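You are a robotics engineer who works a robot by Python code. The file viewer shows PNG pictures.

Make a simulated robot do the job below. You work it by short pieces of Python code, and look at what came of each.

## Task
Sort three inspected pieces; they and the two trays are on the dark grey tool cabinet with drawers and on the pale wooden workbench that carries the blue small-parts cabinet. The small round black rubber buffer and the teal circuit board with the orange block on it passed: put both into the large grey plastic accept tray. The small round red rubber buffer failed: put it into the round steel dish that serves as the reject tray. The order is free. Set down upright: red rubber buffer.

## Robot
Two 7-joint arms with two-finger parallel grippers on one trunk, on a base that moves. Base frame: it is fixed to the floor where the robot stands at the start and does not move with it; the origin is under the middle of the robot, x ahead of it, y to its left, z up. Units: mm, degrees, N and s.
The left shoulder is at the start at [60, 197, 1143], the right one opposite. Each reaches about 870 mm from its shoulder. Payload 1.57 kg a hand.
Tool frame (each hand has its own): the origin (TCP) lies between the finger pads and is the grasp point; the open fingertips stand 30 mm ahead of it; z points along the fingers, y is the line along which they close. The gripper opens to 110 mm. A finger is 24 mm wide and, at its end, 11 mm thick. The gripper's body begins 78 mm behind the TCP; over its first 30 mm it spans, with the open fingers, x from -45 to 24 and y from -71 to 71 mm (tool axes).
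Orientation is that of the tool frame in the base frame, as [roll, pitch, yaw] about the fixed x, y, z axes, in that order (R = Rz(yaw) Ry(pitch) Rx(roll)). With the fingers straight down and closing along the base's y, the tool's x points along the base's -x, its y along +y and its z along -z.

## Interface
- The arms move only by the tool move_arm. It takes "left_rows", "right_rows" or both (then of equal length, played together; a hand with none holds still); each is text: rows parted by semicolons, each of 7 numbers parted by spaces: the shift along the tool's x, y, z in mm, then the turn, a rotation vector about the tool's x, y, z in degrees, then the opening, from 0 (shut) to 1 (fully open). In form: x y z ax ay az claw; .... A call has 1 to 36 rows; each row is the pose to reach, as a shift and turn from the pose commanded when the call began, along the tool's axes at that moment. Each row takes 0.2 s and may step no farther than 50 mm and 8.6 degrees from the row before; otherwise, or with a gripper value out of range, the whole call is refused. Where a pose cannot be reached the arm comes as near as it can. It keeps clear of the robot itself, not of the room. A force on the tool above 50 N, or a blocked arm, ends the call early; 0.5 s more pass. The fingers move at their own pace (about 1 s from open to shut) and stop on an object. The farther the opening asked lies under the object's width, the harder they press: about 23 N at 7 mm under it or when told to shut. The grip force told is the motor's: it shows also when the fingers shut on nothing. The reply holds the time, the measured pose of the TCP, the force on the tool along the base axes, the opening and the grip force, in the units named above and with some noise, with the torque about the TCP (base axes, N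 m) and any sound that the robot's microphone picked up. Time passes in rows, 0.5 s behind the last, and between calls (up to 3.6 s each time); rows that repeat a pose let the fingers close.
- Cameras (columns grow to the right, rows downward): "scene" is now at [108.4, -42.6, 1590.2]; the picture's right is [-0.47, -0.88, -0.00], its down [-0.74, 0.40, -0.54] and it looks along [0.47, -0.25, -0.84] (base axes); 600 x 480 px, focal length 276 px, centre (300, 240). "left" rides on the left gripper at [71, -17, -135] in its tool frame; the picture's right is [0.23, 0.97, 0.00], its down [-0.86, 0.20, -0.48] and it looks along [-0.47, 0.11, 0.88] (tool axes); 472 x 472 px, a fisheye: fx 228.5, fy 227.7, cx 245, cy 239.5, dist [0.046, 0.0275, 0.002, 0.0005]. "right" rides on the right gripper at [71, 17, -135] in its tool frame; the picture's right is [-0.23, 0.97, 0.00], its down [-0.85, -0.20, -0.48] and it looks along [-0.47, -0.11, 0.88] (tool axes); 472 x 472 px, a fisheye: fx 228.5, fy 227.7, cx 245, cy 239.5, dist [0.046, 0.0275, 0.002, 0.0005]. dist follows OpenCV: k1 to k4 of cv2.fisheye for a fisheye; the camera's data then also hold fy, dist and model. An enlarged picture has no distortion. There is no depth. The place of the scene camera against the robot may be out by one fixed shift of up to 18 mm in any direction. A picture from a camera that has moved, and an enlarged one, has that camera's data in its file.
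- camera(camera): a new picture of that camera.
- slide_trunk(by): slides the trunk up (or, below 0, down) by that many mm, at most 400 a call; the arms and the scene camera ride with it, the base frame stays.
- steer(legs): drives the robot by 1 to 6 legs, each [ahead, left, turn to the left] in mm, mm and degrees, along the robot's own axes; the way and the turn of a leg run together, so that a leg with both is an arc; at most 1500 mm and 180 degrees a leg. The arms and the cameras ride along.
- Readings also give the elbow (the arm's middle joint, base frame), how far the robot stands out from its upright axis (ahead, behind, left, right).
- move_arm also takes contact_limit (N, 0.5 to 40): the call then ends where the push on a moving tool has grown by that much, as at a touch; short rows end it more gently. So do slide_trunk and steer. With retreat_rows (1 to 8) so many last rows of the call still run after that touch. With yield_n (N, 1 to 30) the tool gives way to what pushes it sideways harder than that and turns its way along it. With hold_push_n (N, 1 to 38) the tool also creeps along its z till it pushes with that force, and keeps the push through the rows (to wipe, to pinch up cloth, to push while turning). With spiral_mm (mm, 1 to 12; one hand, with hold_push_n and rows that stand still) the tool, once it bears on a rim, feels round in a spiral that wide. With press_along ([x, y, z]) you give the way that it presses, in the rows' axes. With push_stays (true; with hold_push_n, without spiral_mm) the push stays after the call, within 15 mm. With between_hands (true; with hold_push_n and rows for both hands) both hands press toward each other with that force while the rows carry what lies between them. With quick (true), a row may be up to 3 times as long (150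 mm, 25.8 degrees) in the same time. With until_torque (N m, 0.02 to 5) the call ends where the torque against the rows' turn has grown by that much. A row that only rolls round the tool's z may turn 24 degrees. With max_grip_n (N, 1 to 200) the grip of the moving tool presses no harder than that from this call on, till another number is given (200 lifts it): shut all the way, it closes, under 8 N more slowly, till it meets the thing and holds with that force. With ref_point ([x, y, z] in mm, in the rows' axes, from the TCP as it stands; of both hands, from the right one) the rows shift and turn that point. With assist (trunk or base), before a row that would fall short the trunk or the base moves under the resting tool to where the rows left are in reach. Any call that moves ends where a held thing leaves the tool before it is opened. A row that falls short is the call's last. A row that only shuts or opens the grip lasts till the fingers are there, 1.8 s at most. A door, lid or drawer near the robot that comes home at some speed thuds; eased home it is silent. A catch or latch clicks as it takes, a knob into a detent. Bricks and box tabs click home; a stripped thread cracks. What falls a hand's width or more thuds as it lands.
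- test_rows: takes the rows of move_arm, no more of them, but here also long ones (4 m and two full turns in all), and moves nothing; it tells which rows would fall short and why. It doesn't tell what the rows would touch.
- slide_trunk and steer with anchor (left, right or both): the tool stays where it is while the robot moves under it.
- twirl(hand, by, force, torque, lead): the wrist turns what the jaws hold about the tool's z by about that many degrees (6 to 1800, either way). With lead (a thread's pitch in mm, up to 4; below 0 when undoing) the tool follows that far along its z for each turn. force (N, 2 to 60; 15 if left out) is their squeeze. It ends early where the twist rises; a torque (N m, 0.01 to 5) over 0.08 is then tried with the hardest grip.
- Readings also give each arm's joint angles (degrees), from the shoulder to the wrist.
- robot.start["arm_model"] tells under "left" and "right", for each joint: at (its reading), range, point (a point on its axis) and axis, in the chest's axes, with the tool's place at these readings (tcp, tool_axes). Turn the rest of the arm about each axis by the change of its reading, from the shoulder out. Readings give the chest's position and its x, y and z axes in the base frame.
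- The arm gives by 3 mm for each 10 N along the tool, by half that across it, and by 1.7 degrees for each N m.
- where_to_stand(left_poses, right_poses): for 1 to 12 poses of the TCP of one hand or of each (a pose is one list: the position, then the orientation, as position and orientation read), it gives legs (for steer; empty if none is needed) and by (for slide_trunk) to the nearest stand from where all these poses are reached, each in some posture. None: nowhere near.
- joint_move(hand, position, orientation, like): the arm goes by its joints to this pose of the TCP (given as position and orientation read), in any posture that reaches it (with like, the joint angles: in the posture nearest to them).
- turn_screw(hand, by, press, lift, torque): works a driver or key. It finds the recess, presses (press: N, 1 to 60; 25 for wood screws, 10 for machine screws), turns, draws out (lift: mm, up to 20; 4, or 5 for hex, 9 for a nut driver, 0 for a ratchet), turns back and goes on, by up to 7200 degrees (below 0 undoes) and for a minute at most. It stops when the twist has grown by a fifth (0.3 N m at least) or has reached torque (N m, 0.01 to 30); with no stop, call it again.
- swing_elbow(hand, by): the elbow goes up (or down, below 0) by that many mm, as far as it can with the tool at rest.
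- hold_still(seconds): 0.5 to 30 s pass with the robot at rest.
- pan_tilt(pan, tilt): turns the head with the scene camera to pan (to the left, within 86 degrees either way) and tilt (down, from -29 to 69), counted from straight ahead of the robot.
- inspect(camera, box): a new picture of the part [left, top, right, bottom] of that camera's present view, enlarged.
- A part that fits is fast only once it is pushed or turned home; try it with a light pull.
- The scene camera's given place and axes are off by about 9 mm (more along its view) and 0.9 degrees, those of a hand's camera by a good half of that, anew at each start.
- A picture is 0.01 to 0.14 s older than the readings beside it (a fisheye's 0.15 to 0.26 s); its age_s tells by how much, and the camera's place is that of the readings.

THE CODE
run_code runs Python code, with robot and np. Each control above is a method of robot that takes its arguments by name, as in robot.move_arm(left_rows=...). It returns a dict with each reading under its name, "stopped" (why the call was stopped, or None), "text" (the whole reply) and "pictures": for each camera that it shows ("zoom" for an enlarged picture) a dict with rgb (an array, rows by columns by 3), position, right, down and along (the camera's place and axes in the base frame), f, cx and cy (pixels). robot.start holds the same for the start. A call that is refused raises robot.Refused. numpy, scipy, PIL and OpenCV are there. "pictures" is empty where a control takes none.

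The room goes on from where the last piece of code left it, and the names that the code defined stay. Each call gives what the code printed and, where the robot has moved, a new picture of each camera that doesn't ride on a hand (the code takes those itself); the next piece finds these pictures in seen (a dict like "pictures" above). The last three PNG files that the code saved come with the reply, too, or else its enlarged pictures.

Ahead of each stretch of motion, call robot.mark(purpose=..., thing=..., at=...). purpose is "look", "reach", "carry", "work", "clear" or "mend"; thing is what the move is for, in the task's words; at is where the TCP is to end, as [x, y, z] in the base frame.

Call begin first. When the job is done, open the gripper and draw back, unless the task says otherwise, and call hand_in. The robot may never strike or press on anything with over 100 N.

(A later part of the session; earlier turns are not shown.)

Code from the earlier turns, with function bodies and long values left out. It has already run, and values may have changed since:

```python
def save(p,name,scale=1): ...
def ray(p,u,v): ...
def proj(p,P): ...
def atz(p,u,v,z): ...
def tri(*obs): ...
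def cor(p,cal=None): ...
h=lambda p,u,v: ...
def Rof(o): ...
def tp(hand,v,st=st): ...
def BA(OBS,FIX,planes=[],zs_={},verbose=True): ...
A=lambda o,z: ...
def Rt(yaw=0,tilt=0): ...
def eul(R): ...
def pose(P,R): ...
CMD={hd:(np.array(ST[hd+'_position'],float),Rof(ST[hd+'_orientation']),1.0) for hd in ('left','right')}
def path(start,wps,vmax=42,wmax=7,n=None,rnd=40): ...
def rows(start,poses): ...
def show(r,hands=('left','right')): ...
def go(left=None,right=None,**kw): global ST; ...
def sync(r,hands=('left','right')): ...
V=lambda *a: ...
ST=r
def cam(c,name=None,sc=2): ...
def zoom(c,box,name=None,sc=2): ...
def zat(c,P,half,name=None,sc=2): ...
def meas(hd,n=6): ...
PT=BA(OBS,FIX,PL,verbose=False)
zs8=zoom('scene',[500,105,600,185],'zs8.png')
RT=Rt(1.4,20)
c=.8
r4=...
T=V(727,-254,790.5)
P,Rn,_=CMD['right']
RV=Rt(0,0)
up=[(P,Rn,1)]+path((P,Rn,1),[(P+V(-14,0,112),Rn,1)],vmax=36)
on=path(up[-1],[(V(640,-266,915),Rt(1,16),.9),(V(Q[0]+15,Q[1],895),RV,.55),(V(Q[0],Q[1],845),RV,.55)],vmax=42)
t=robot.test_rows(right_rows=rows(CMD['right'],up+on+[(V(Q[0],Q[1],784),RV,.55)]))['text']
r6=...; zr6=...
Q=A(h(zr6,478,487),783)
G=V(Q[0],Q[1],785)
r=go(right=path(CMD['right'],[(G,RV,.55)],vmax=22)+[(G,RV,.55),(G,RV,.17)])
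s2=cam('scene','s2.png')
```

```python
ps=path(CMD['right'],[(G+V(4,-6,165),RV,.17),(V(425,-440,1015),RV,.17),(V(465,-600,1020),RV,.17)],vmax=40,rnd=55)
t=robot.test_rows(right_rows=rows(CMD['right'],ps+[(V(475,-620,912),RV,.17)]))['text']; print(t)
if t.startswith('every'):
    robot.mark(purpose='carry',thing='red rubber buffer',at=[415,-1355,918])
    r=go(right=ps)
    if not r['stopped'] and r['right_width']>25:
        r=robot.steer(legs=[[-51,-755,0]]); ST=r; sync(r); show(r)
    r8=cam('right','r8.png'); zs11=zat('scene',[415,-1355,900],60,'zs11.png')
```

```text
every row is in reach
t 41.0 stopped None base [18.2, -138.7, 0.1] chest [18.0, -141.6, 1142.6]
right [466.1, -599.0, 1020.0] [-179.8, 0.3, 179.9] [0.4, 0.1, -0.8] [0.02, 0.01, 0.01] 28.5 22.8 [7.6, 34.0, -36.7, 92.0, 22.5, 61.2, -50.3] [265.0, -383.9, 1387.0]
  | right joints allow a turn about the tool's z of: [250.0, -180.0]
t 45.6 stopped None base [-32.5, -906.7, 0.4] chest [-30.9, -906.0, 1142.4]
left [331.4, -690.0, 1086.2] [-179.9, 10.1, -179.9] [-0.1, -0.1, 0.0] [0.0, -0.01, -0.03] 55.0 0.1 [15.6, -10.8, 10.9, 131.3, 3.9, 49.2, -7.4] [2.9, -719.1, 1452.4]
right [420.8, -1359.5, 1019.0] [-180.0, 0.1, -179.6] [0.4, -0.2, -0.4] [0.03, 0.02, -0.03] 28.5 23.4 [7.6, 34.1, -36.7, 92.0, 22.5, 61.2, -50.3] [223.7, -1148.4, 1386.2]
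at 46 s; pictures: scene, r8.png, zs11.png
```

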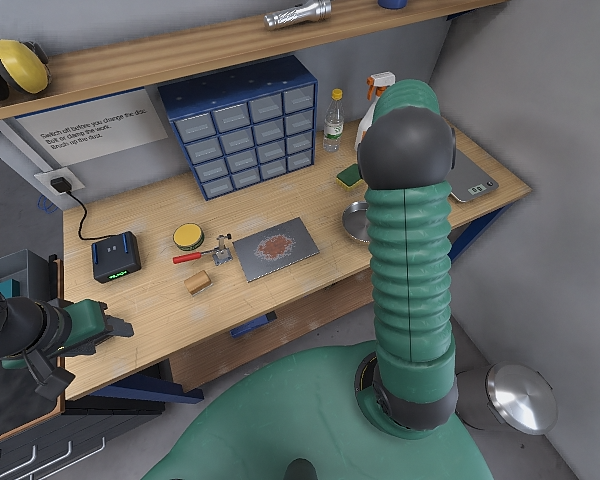

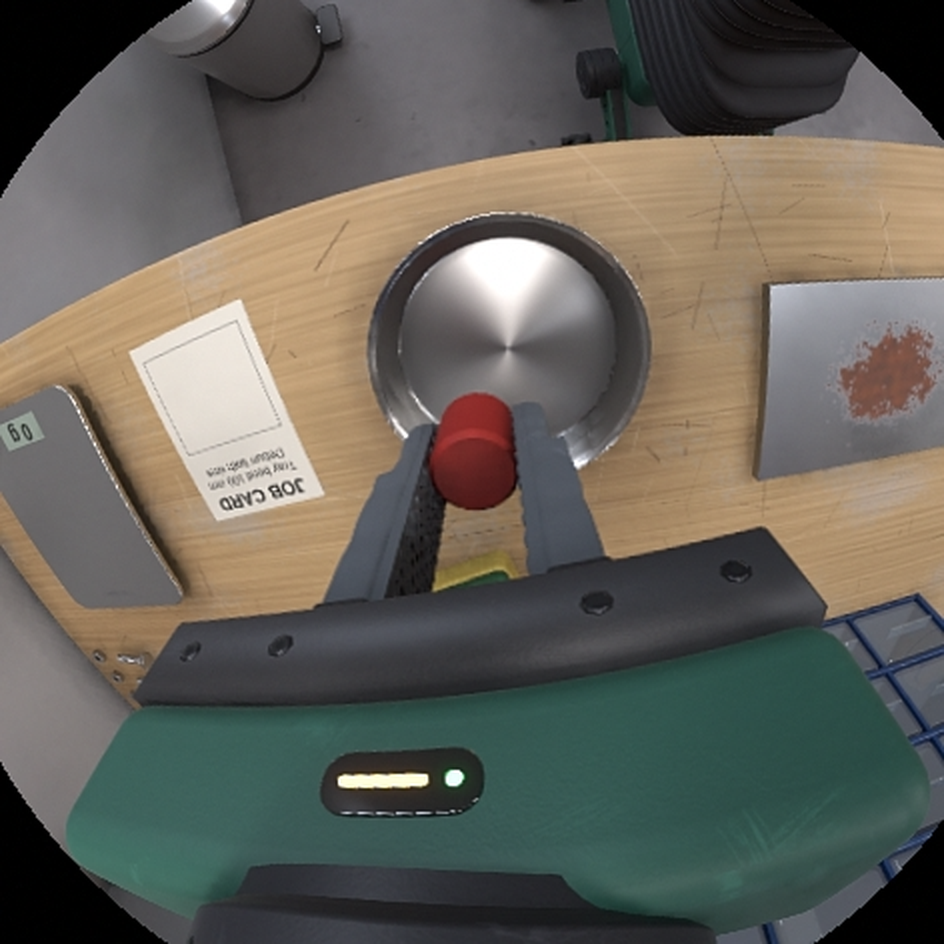

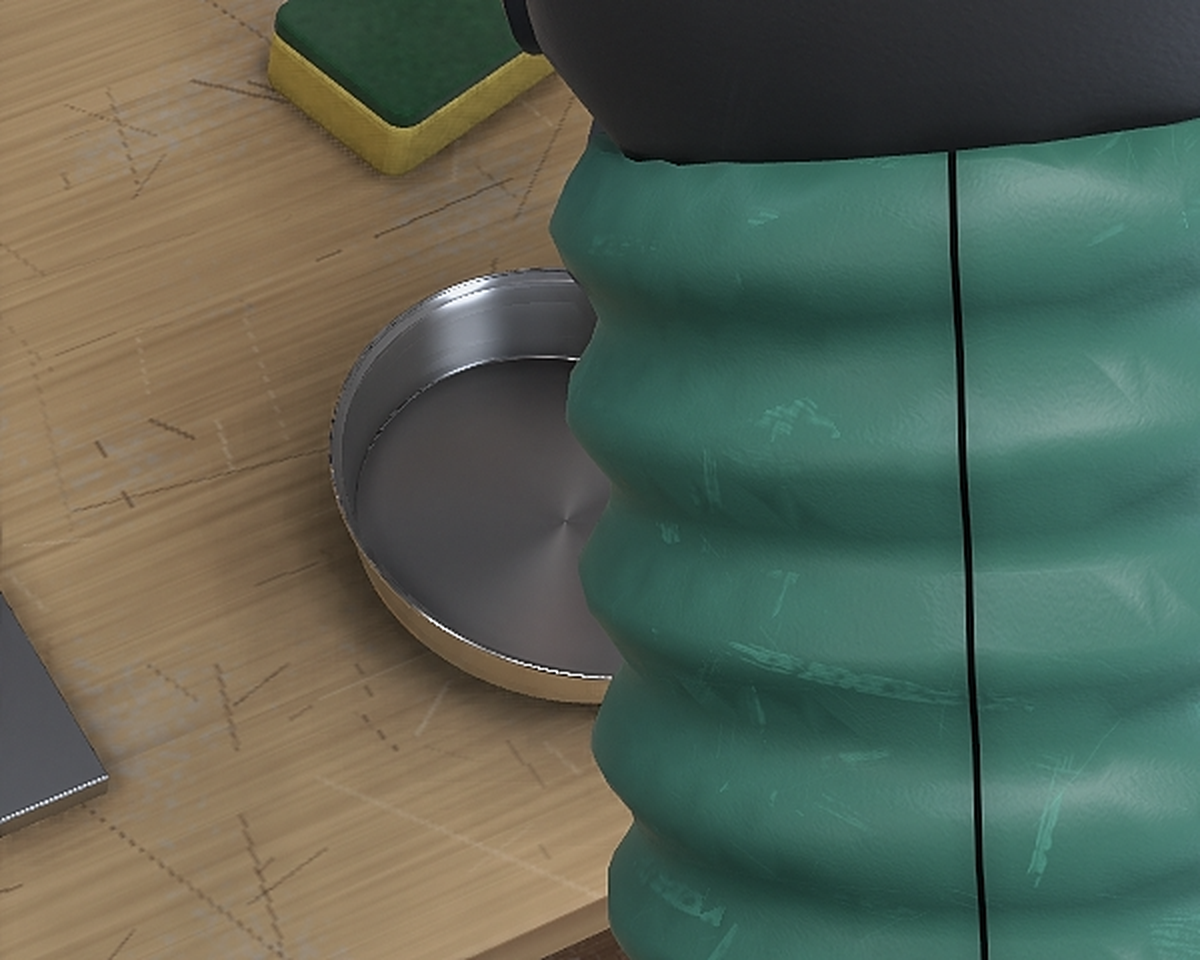

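```python
D,e=tri(*[(cor(p),u,v) for p,u,v in (h(zs8,537,583),h(zs11,566,521),h(r8,507,349))]); print(D,e)
D=A(h(r8,507,349),883); print(D,A(h(r8,399,349),883))
assert np.linalg.norm(D[:2]-V(415,-1355))<15
T=V(D[0],D[1],883+35.5); RV2=Rt(0.3,0)
robot.mark(purpose='carry',thing='red rubber buffer',at=list(T))
r=go(right=path(CMD['right'],[(T+V(0,0,10),RV2,.17)],vmax=28))
if not r['stopped']:
    r=go(right=[(T+V(0,0,dz),RV2,.17) for dz in (6,3,1,-1,-3,-5,-7)],contact_limit=3)
zr9=zat('right',T-V(0,0,15),90,'zr9.png')
```

```text
[  412.2 -1345.1   887.9] [0.6, 1.3, 1.4]
[  412.2 -1346.    883. ] [  397.3 -1408.7   883. ]
t 47.5 stopped None base [-32.5, -906.5, 0.4] chest [-30.9, -905.5, 1142.4]
right [412.3, -1345.7, 929.9] [-179.9, 0.1, -179.6] [0.7, 1.3, 0.0] [0.01, 0.02, -0.04] 28.5 23.0 [9.5, 40.2, -31.4, 100.0, 27.3, 47.2, -53.5] [246.3, -1156.4, 1361.0]
  | right joints allow a turn about the tool's z of: [250.0, -180.0]
t 48.4 stopped stopped in row 2 (right hand): the force on the tool changed by as much as was asked; the commanded pose now lies on the row's line, as far along as the tool got base [-32.5, -906.5, 0.4] chest [-30.9, -905.5, 1142.4]
right [412.3, -1346.2, 929.7] [-179.9, 0.1, -179.6] [0.5, -0.1, -1.1] [0.02, 0.01, 0.0] 28.5 23.1 [9.7, 40.3, -31.3, 99.9, 27.2, 47.2, -53.6] [246.3, -1156.4, 1361.0]
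  | right joints allow a turn about the tool's z of: [250.0, -180.0]
  | stopped in row 2 (right hand): the force on the tool changed by as much as was asked; the commanded pose now lies on the row's line, as far along as the tool got
at 48 s; pictures: scene, zr9.png
```

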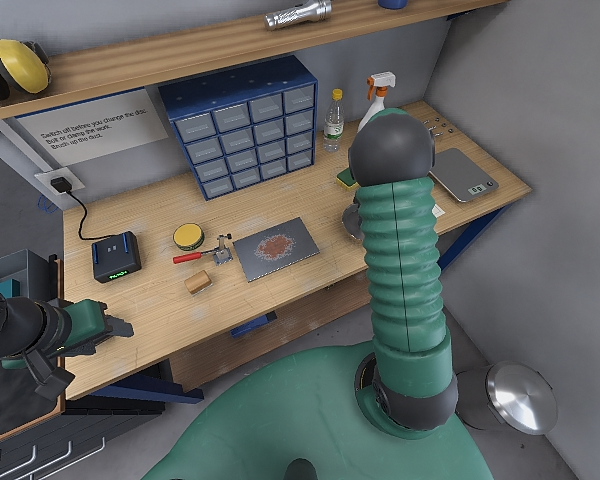

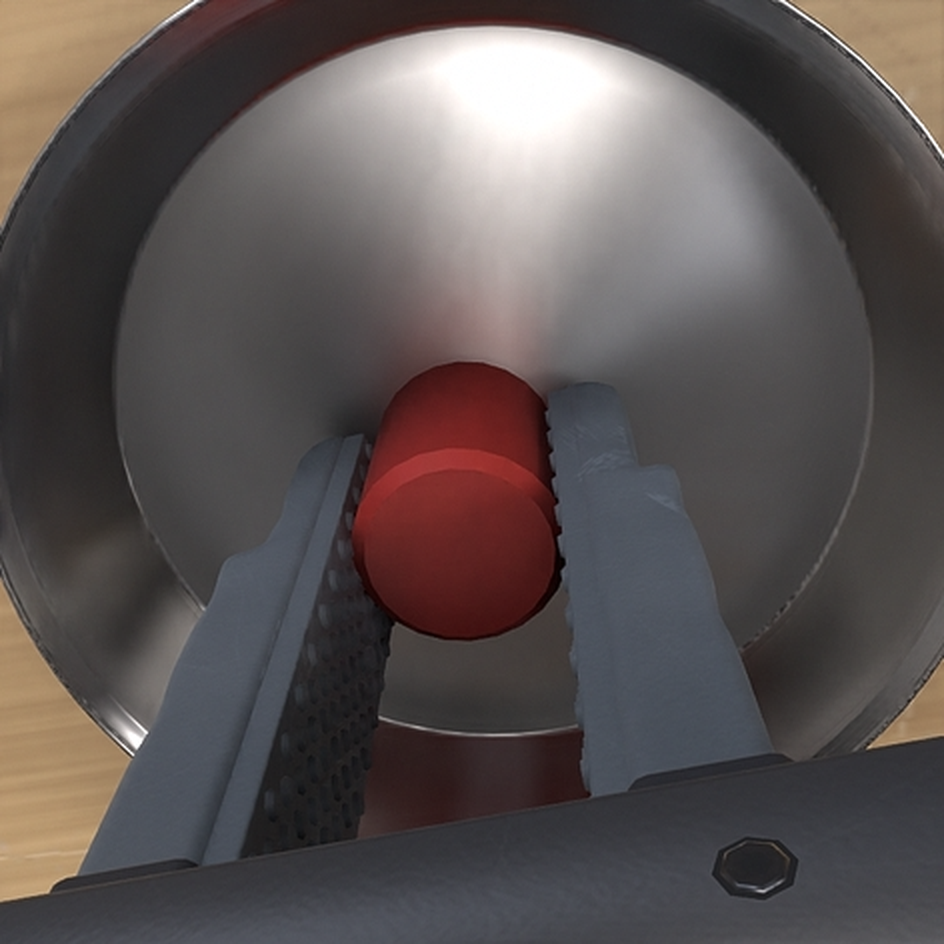

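```python
def circ(p,pts,z):
    Pq=np.array([atz(cor(p),q[0]/2,q[1]/2,z)[:2] for q in pts])
    s=np.linalg.lstsq(np.c_[2*Pq,np.ones(len(Pq))],(Pq**2).sum(1),rcond=None)[0]; R=np.sqrt(s[2]+s[0]**2+s[1]**2)
    return s[:2],round(R,2),round(float(np.std(np.linalg.norm(Pq-s[:2],axis=1))),2)
for z in (880,884,888,892,896):
    print(z,circ(r8,[(399,347),(510,237),(616,345),(432,268),(590,268),(420,405),(585,416)],z),circ(zr9,[(115,385),(500,26),(873,380),(500,735),(205,608),(775,620)],z))
r9=cam('right','r9.png')
for a,b in [((615,322),(325,496)),((813,221),(217,520)),((1058,587),(241,299))]:
    print(tri(*[(cor(p),u,v) for p,u,v in (h(zs8,*a),h(r8,*b))]))
```

```text
880 (array([  412.59, -1344.85]), np.float64(65.96), 0.67) (array([  414.43, -1343.81]), np.float64(67.28), 0.25)
884 (array([  411.69, -1344.8 ]), np.float64(64.99), 0.66) (array([  412.82, -1343.43]), np.float64(65.78), 0.25)
888 (array([  410.78, -1344.75]), np.float64(64.02), 0.65) (array([  411.22, -1343.04]), np.float64(64.29), 0.24)
892 (array([  409.87, -1344.71]), np.float64(63.04), 0.64) (array([  409.61, -1342.66]), np.float64(62.8), 0.24)
896 (array([  408.97, -1344.66]), np.float64(62.07), 0.63) (array([  408.  , -1342.27]), np.float64(61.31), 0.23)
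(array([  487.7, -1497. ,   876.6]), [0.5, 0.5])
(array([  490.1, -1601.8,   876.4]), [1.3, 1.3])
(array([  339.1, -1499. ,   879.2]), [0.5, 0.5])
at 48 s; pictures: r9.png
```

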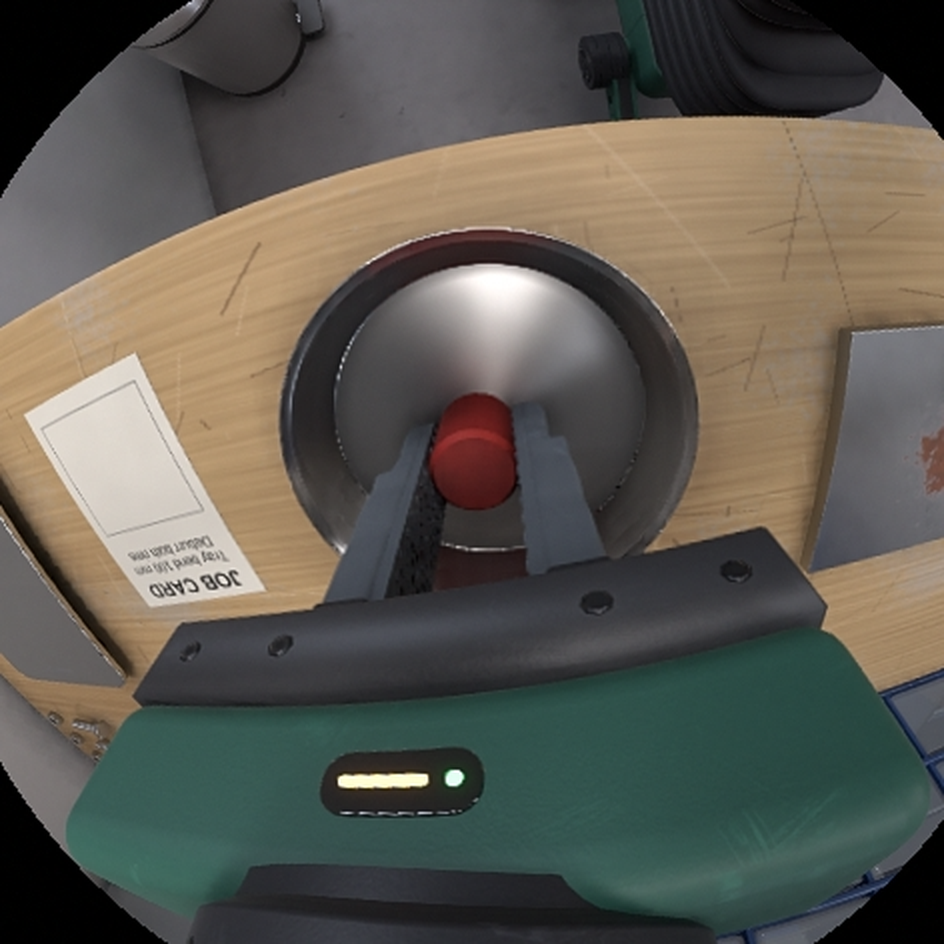

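```python
for a,b in [((266,591),(325,496)),((149,607),(217,520)),((135,353),(241,299)),((24,414),(130,352)),((222,315),(315,270)),((260,242),(347,220)),((784,280),(717,248)),((852,331),(771,285))]:
    print(tri(*[(cor(p),u,v) for p,u,v in (h(r9,*a),h(r8,*b))]))
for z in (884,888,892,896):
    print(z,circ(r8,[(399,347),(510,237),(616,345),(432,268),(590,268)],z),circ(r9,[(335,412),(495,264),(646,410),(490,549)],z))
print(r8['position'],r9['position'],zr9['position'])
# the buffer's foot, from its known 30 mm width
for z in (888,891,894,897): print(z,circ(zr9,[(383,410),(410,378),(465,361),(520,374),(545,398)],z))
```

```text
(array([  488.4, -1497.7,   875. ]), [0.3, 0.3])
(array([  487.1, -1597.7,   880.1]), [0.2, 0.2])
(array([  337.9, -1502.2,   874.4]), [0.6, 0.6])
(array([  341.1, -1604. ,   877.6]), [0.7, 0.7])
(array([  337. , -1449.7,   869. ]), [0.3, 0.3])
(array([  312.8, -1423.2,   862. ]), [0.5, 0.5])
(array([  372.4, -1212.5,   886.3]), [0.5, 0.5])
(array([  397.1, -1179.3,   890.2]), [0.9, 0.9])
884 (array([  411.56, -1344.65]), np.float64(64.88), 0.76) (array([  412.31, -1343.08]), np.float64(65.62), 0.57)
888 (array([  410.65, -1344.6 ]), np.float64(63.91), 0.75) (array([  410.72, -1342.7 ]), np.float64(64.14), 0.55)
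892 (array([  409.75, -1344.56]), np.float64(62.94), 0.74) (array([  409.12, -1342.32]), np.float64(62.65), 0.54)
896 (array([  408.84, -1344.52]), np.float64(61.97), 0.73) (array([  407.53, -1341.95]), np.float64(61.16), 0.53)
[  348.  -1344.5  1154.6] [  338.8 -1329.2  1063.8] [  338.8 -1329.2  1063.8]
888 (array([  412.31, -1347.76]), np.float64(16.36), 0.1)
891 (array([  411.08, -1347.39]), np.float64(16.08), 0.09)
894 (array([  409.86, -1347.02]), np.float64(15.79), 0.09)
897 (array([  408.63, -1346.64]), np.float64(15.51), 0.09)
at 48 s; pictures: none, as the robot has not moved
```

```python
P=CMD['right'][0].copy(); Rn=CMD['right'][1]
robot.mark(purpose='carry',thing='red rubber buffer',at=[P[0],P[1],924])
r=go(right=[(P-V(0,0,dz),Rn,.17) for dz in np.arange(1.5,14,1.5)],contact_limit=5)
zr10=zat('right',T-V(0,0,15),90,'zr10.png')
```

```text
t 49.5 stopped stopped in row 3 (right hand): the force on the tool changed by as much as was asked; the commanded pose now lies on the row's line, as far along as the tool got base [-32.5, -906.5, 0.4] chest [-31.1, -906.7, 1141.5]
right [412.5, -1346.5, 928.7] [-179.9, 0.1, -179.6] [-0.1, 0.1, 0.3] [-0.03, 0.01, 0.01] 28.5 22.2 [9.8, 40.3, -31.2, 99.9, 27.2, 47.2, -53.5] [246.4, -1156.2, 1362.3]
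  | right joints allow a turn about the tool's z of: [250.0, -180.0]
  | stopped in row 3 (right hand): the force on the tool changed by as much as was asked; the commanded pose now lies on the row's line, as far along as the tool got
at 50 s; pictures: scene, zr10.png
```

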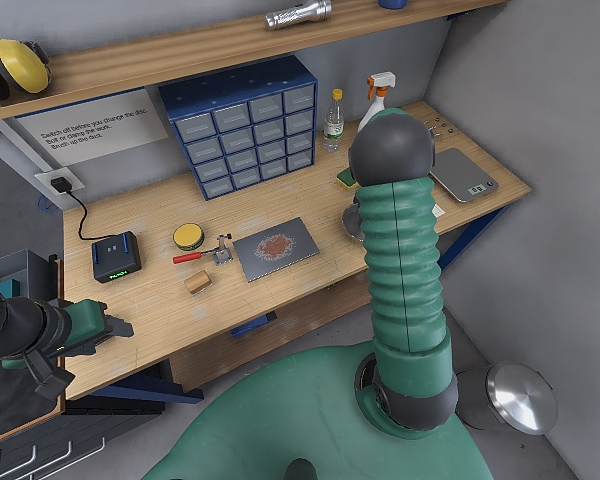

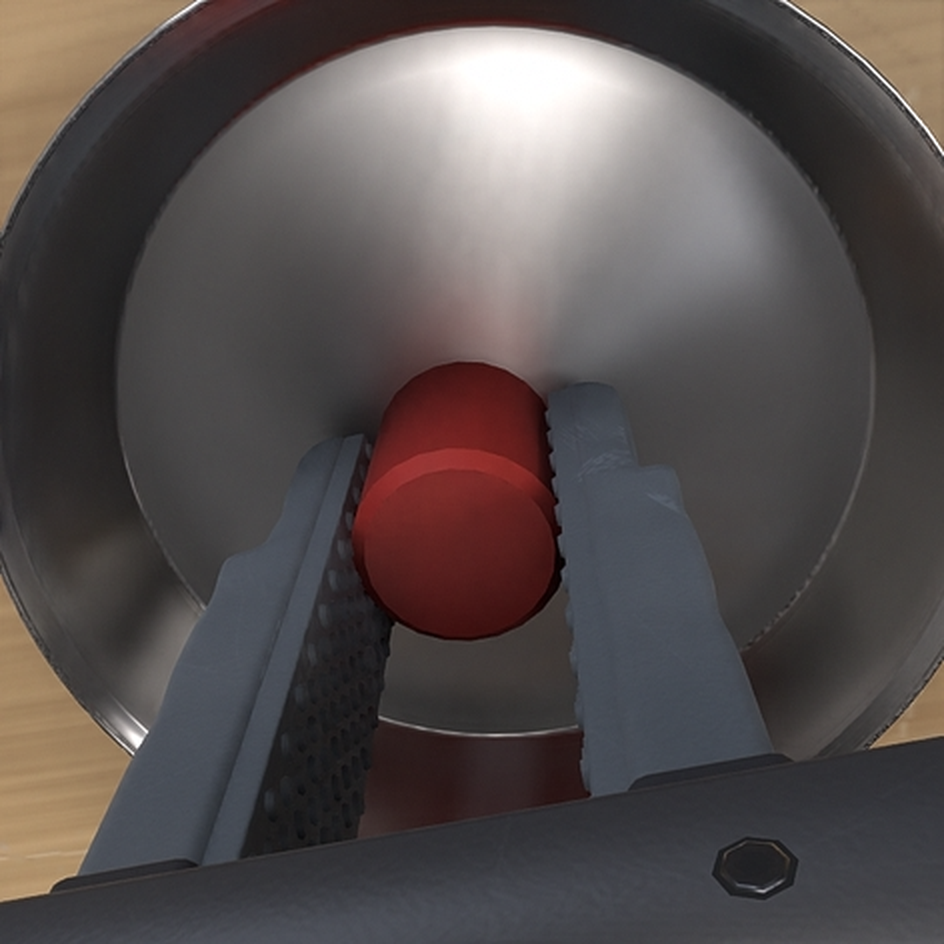

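```python
P,Rn,_=CMD['right']; E=V(350,-1270,1090)
robot.mark(purpose='clear',thing='red rubber buffer',at=list(E))
r=go(right=[(P,Rn,.52)]+path((P,Rn,.52),[(P+V(0,0,105),Rn,.52),(E,Rn,.52)],vmax=36,rnd=35))
zr11=zat('right',[412,-1346,905],75,'zr11.png'); zs12=zat('scene',[412,-1346,905],50,'zs12.png'); l9=cam('left','l9.png')
```

```text
t 52.3 stopped None base [-32.5, -906.5, 0.4] chest [-31.4, -906.3, 1141.5]
right [349.9, -1267.6, 1089.5] [-179.9, 0.1, -179.6] [0.3, 0.5, 0.1] [0.01, -0.03, -0.06] 57.7 0.0 [-7.9, 7.8, -38.8, 111.6, 5.5, 62.2, -33.1] [101.9, -1113.6, 1445.7]
  | right joints allow a turn about the tool's z of: [220.0, -140.0]
at 52 s; pictures: scene, zr11.png, zs12.png, l9.png
```

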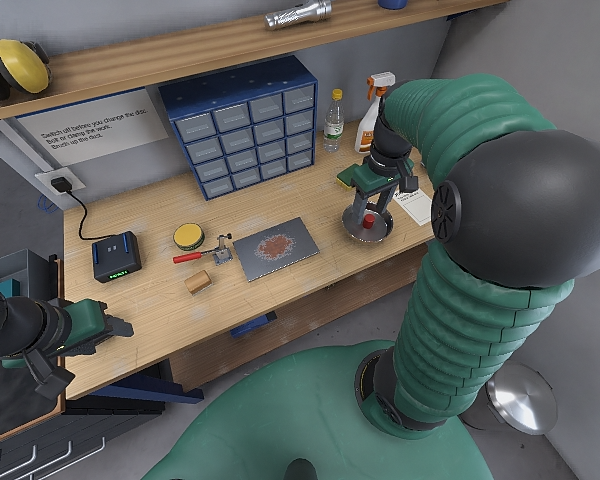

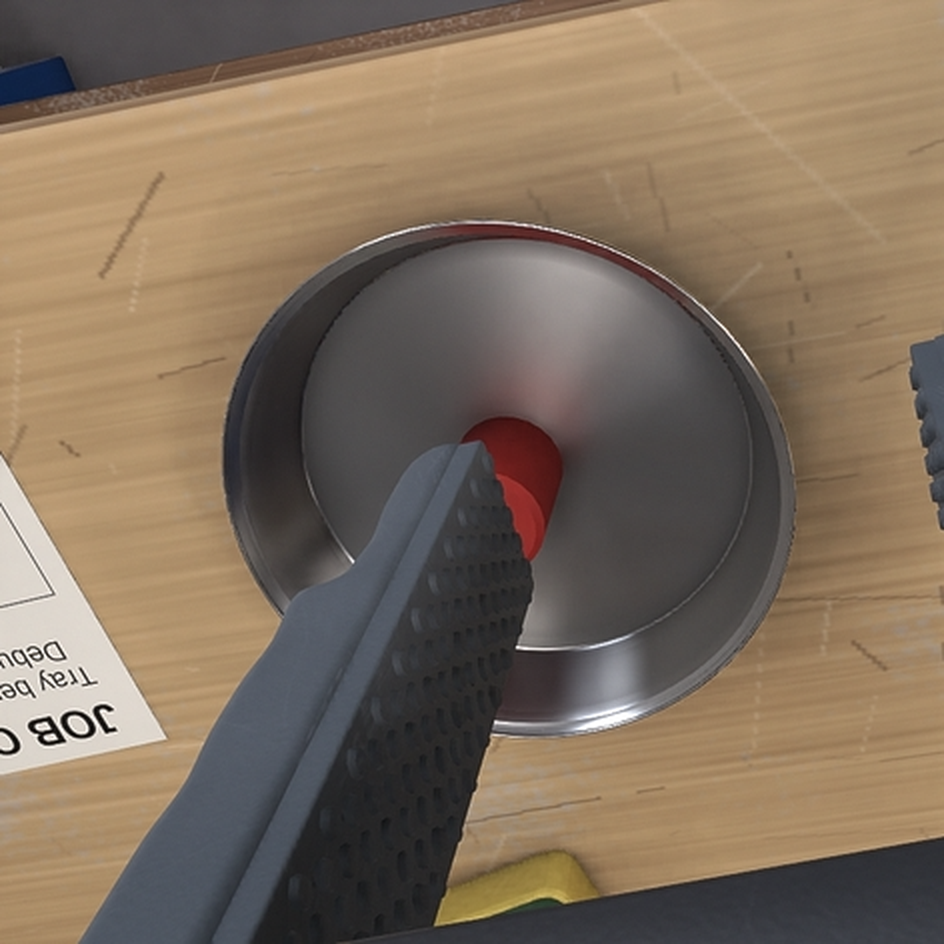

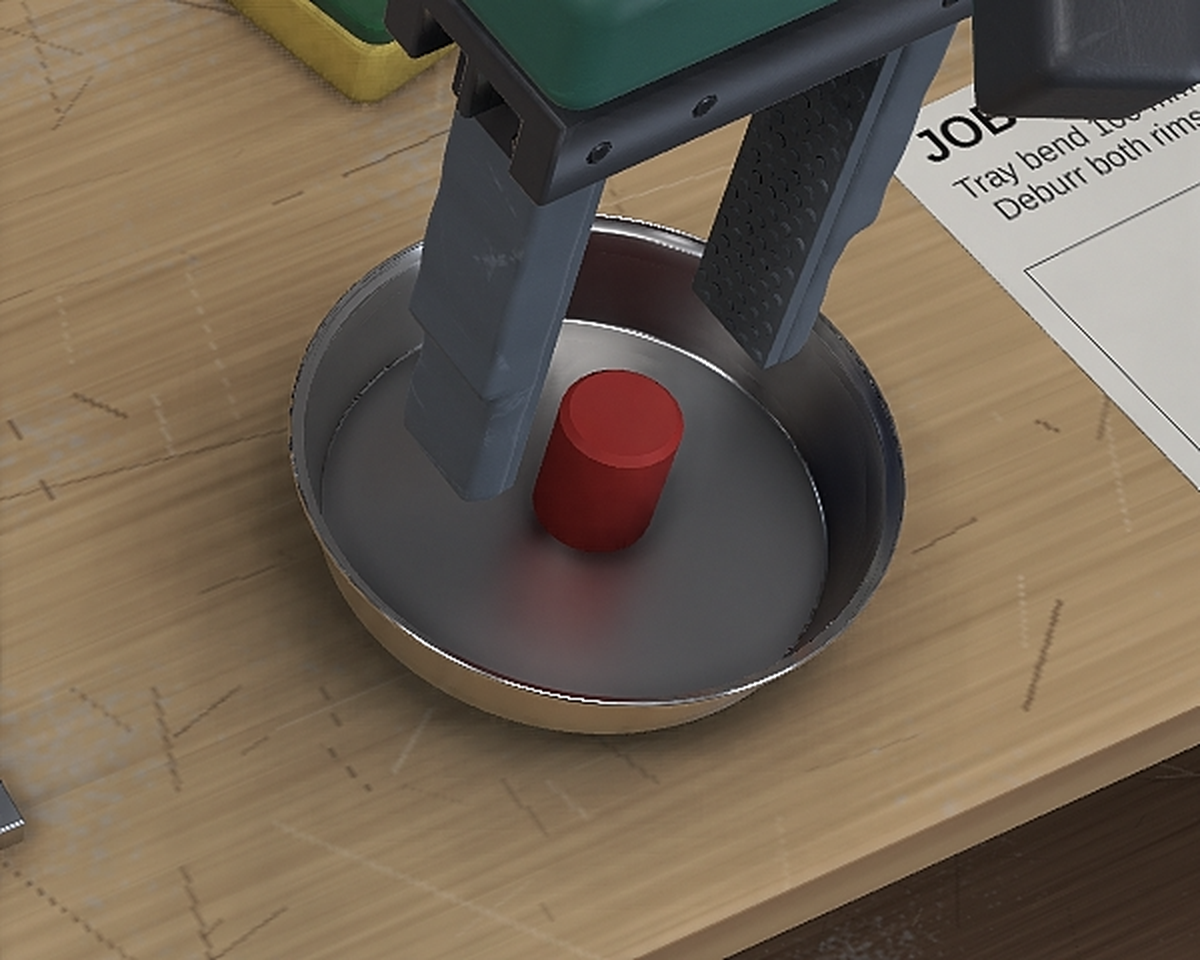

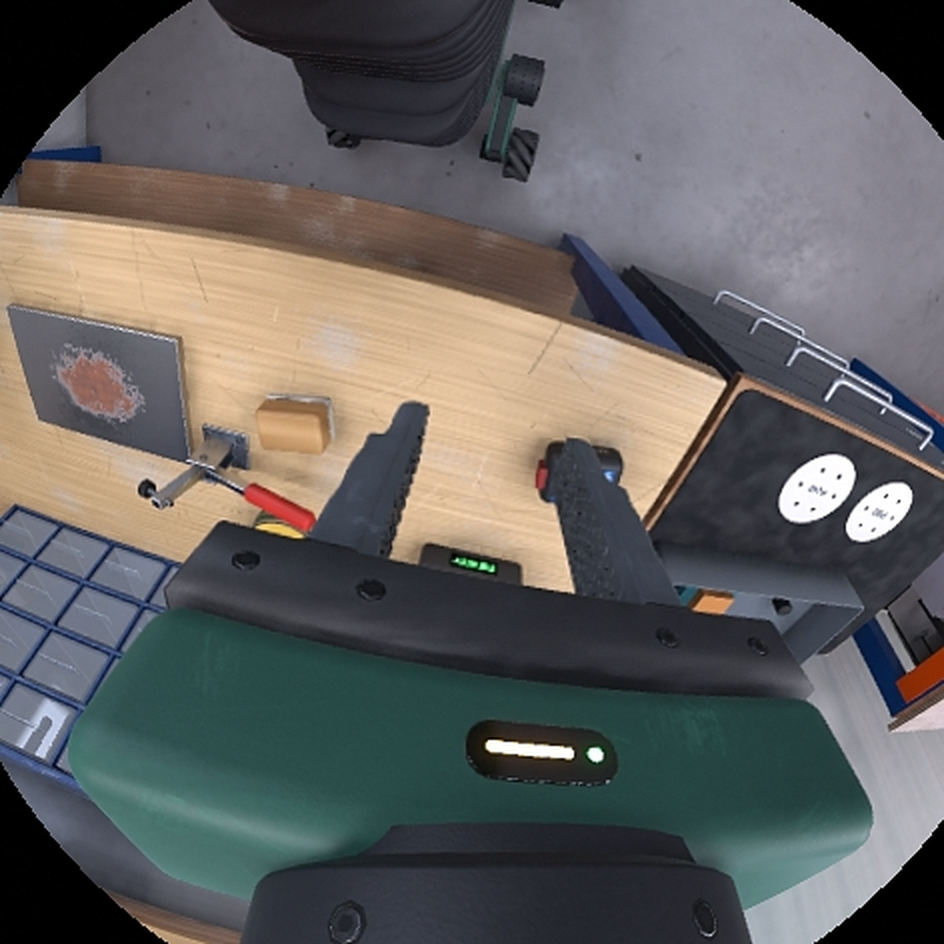

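Request:
hand_in()

```text
Handed in.
```

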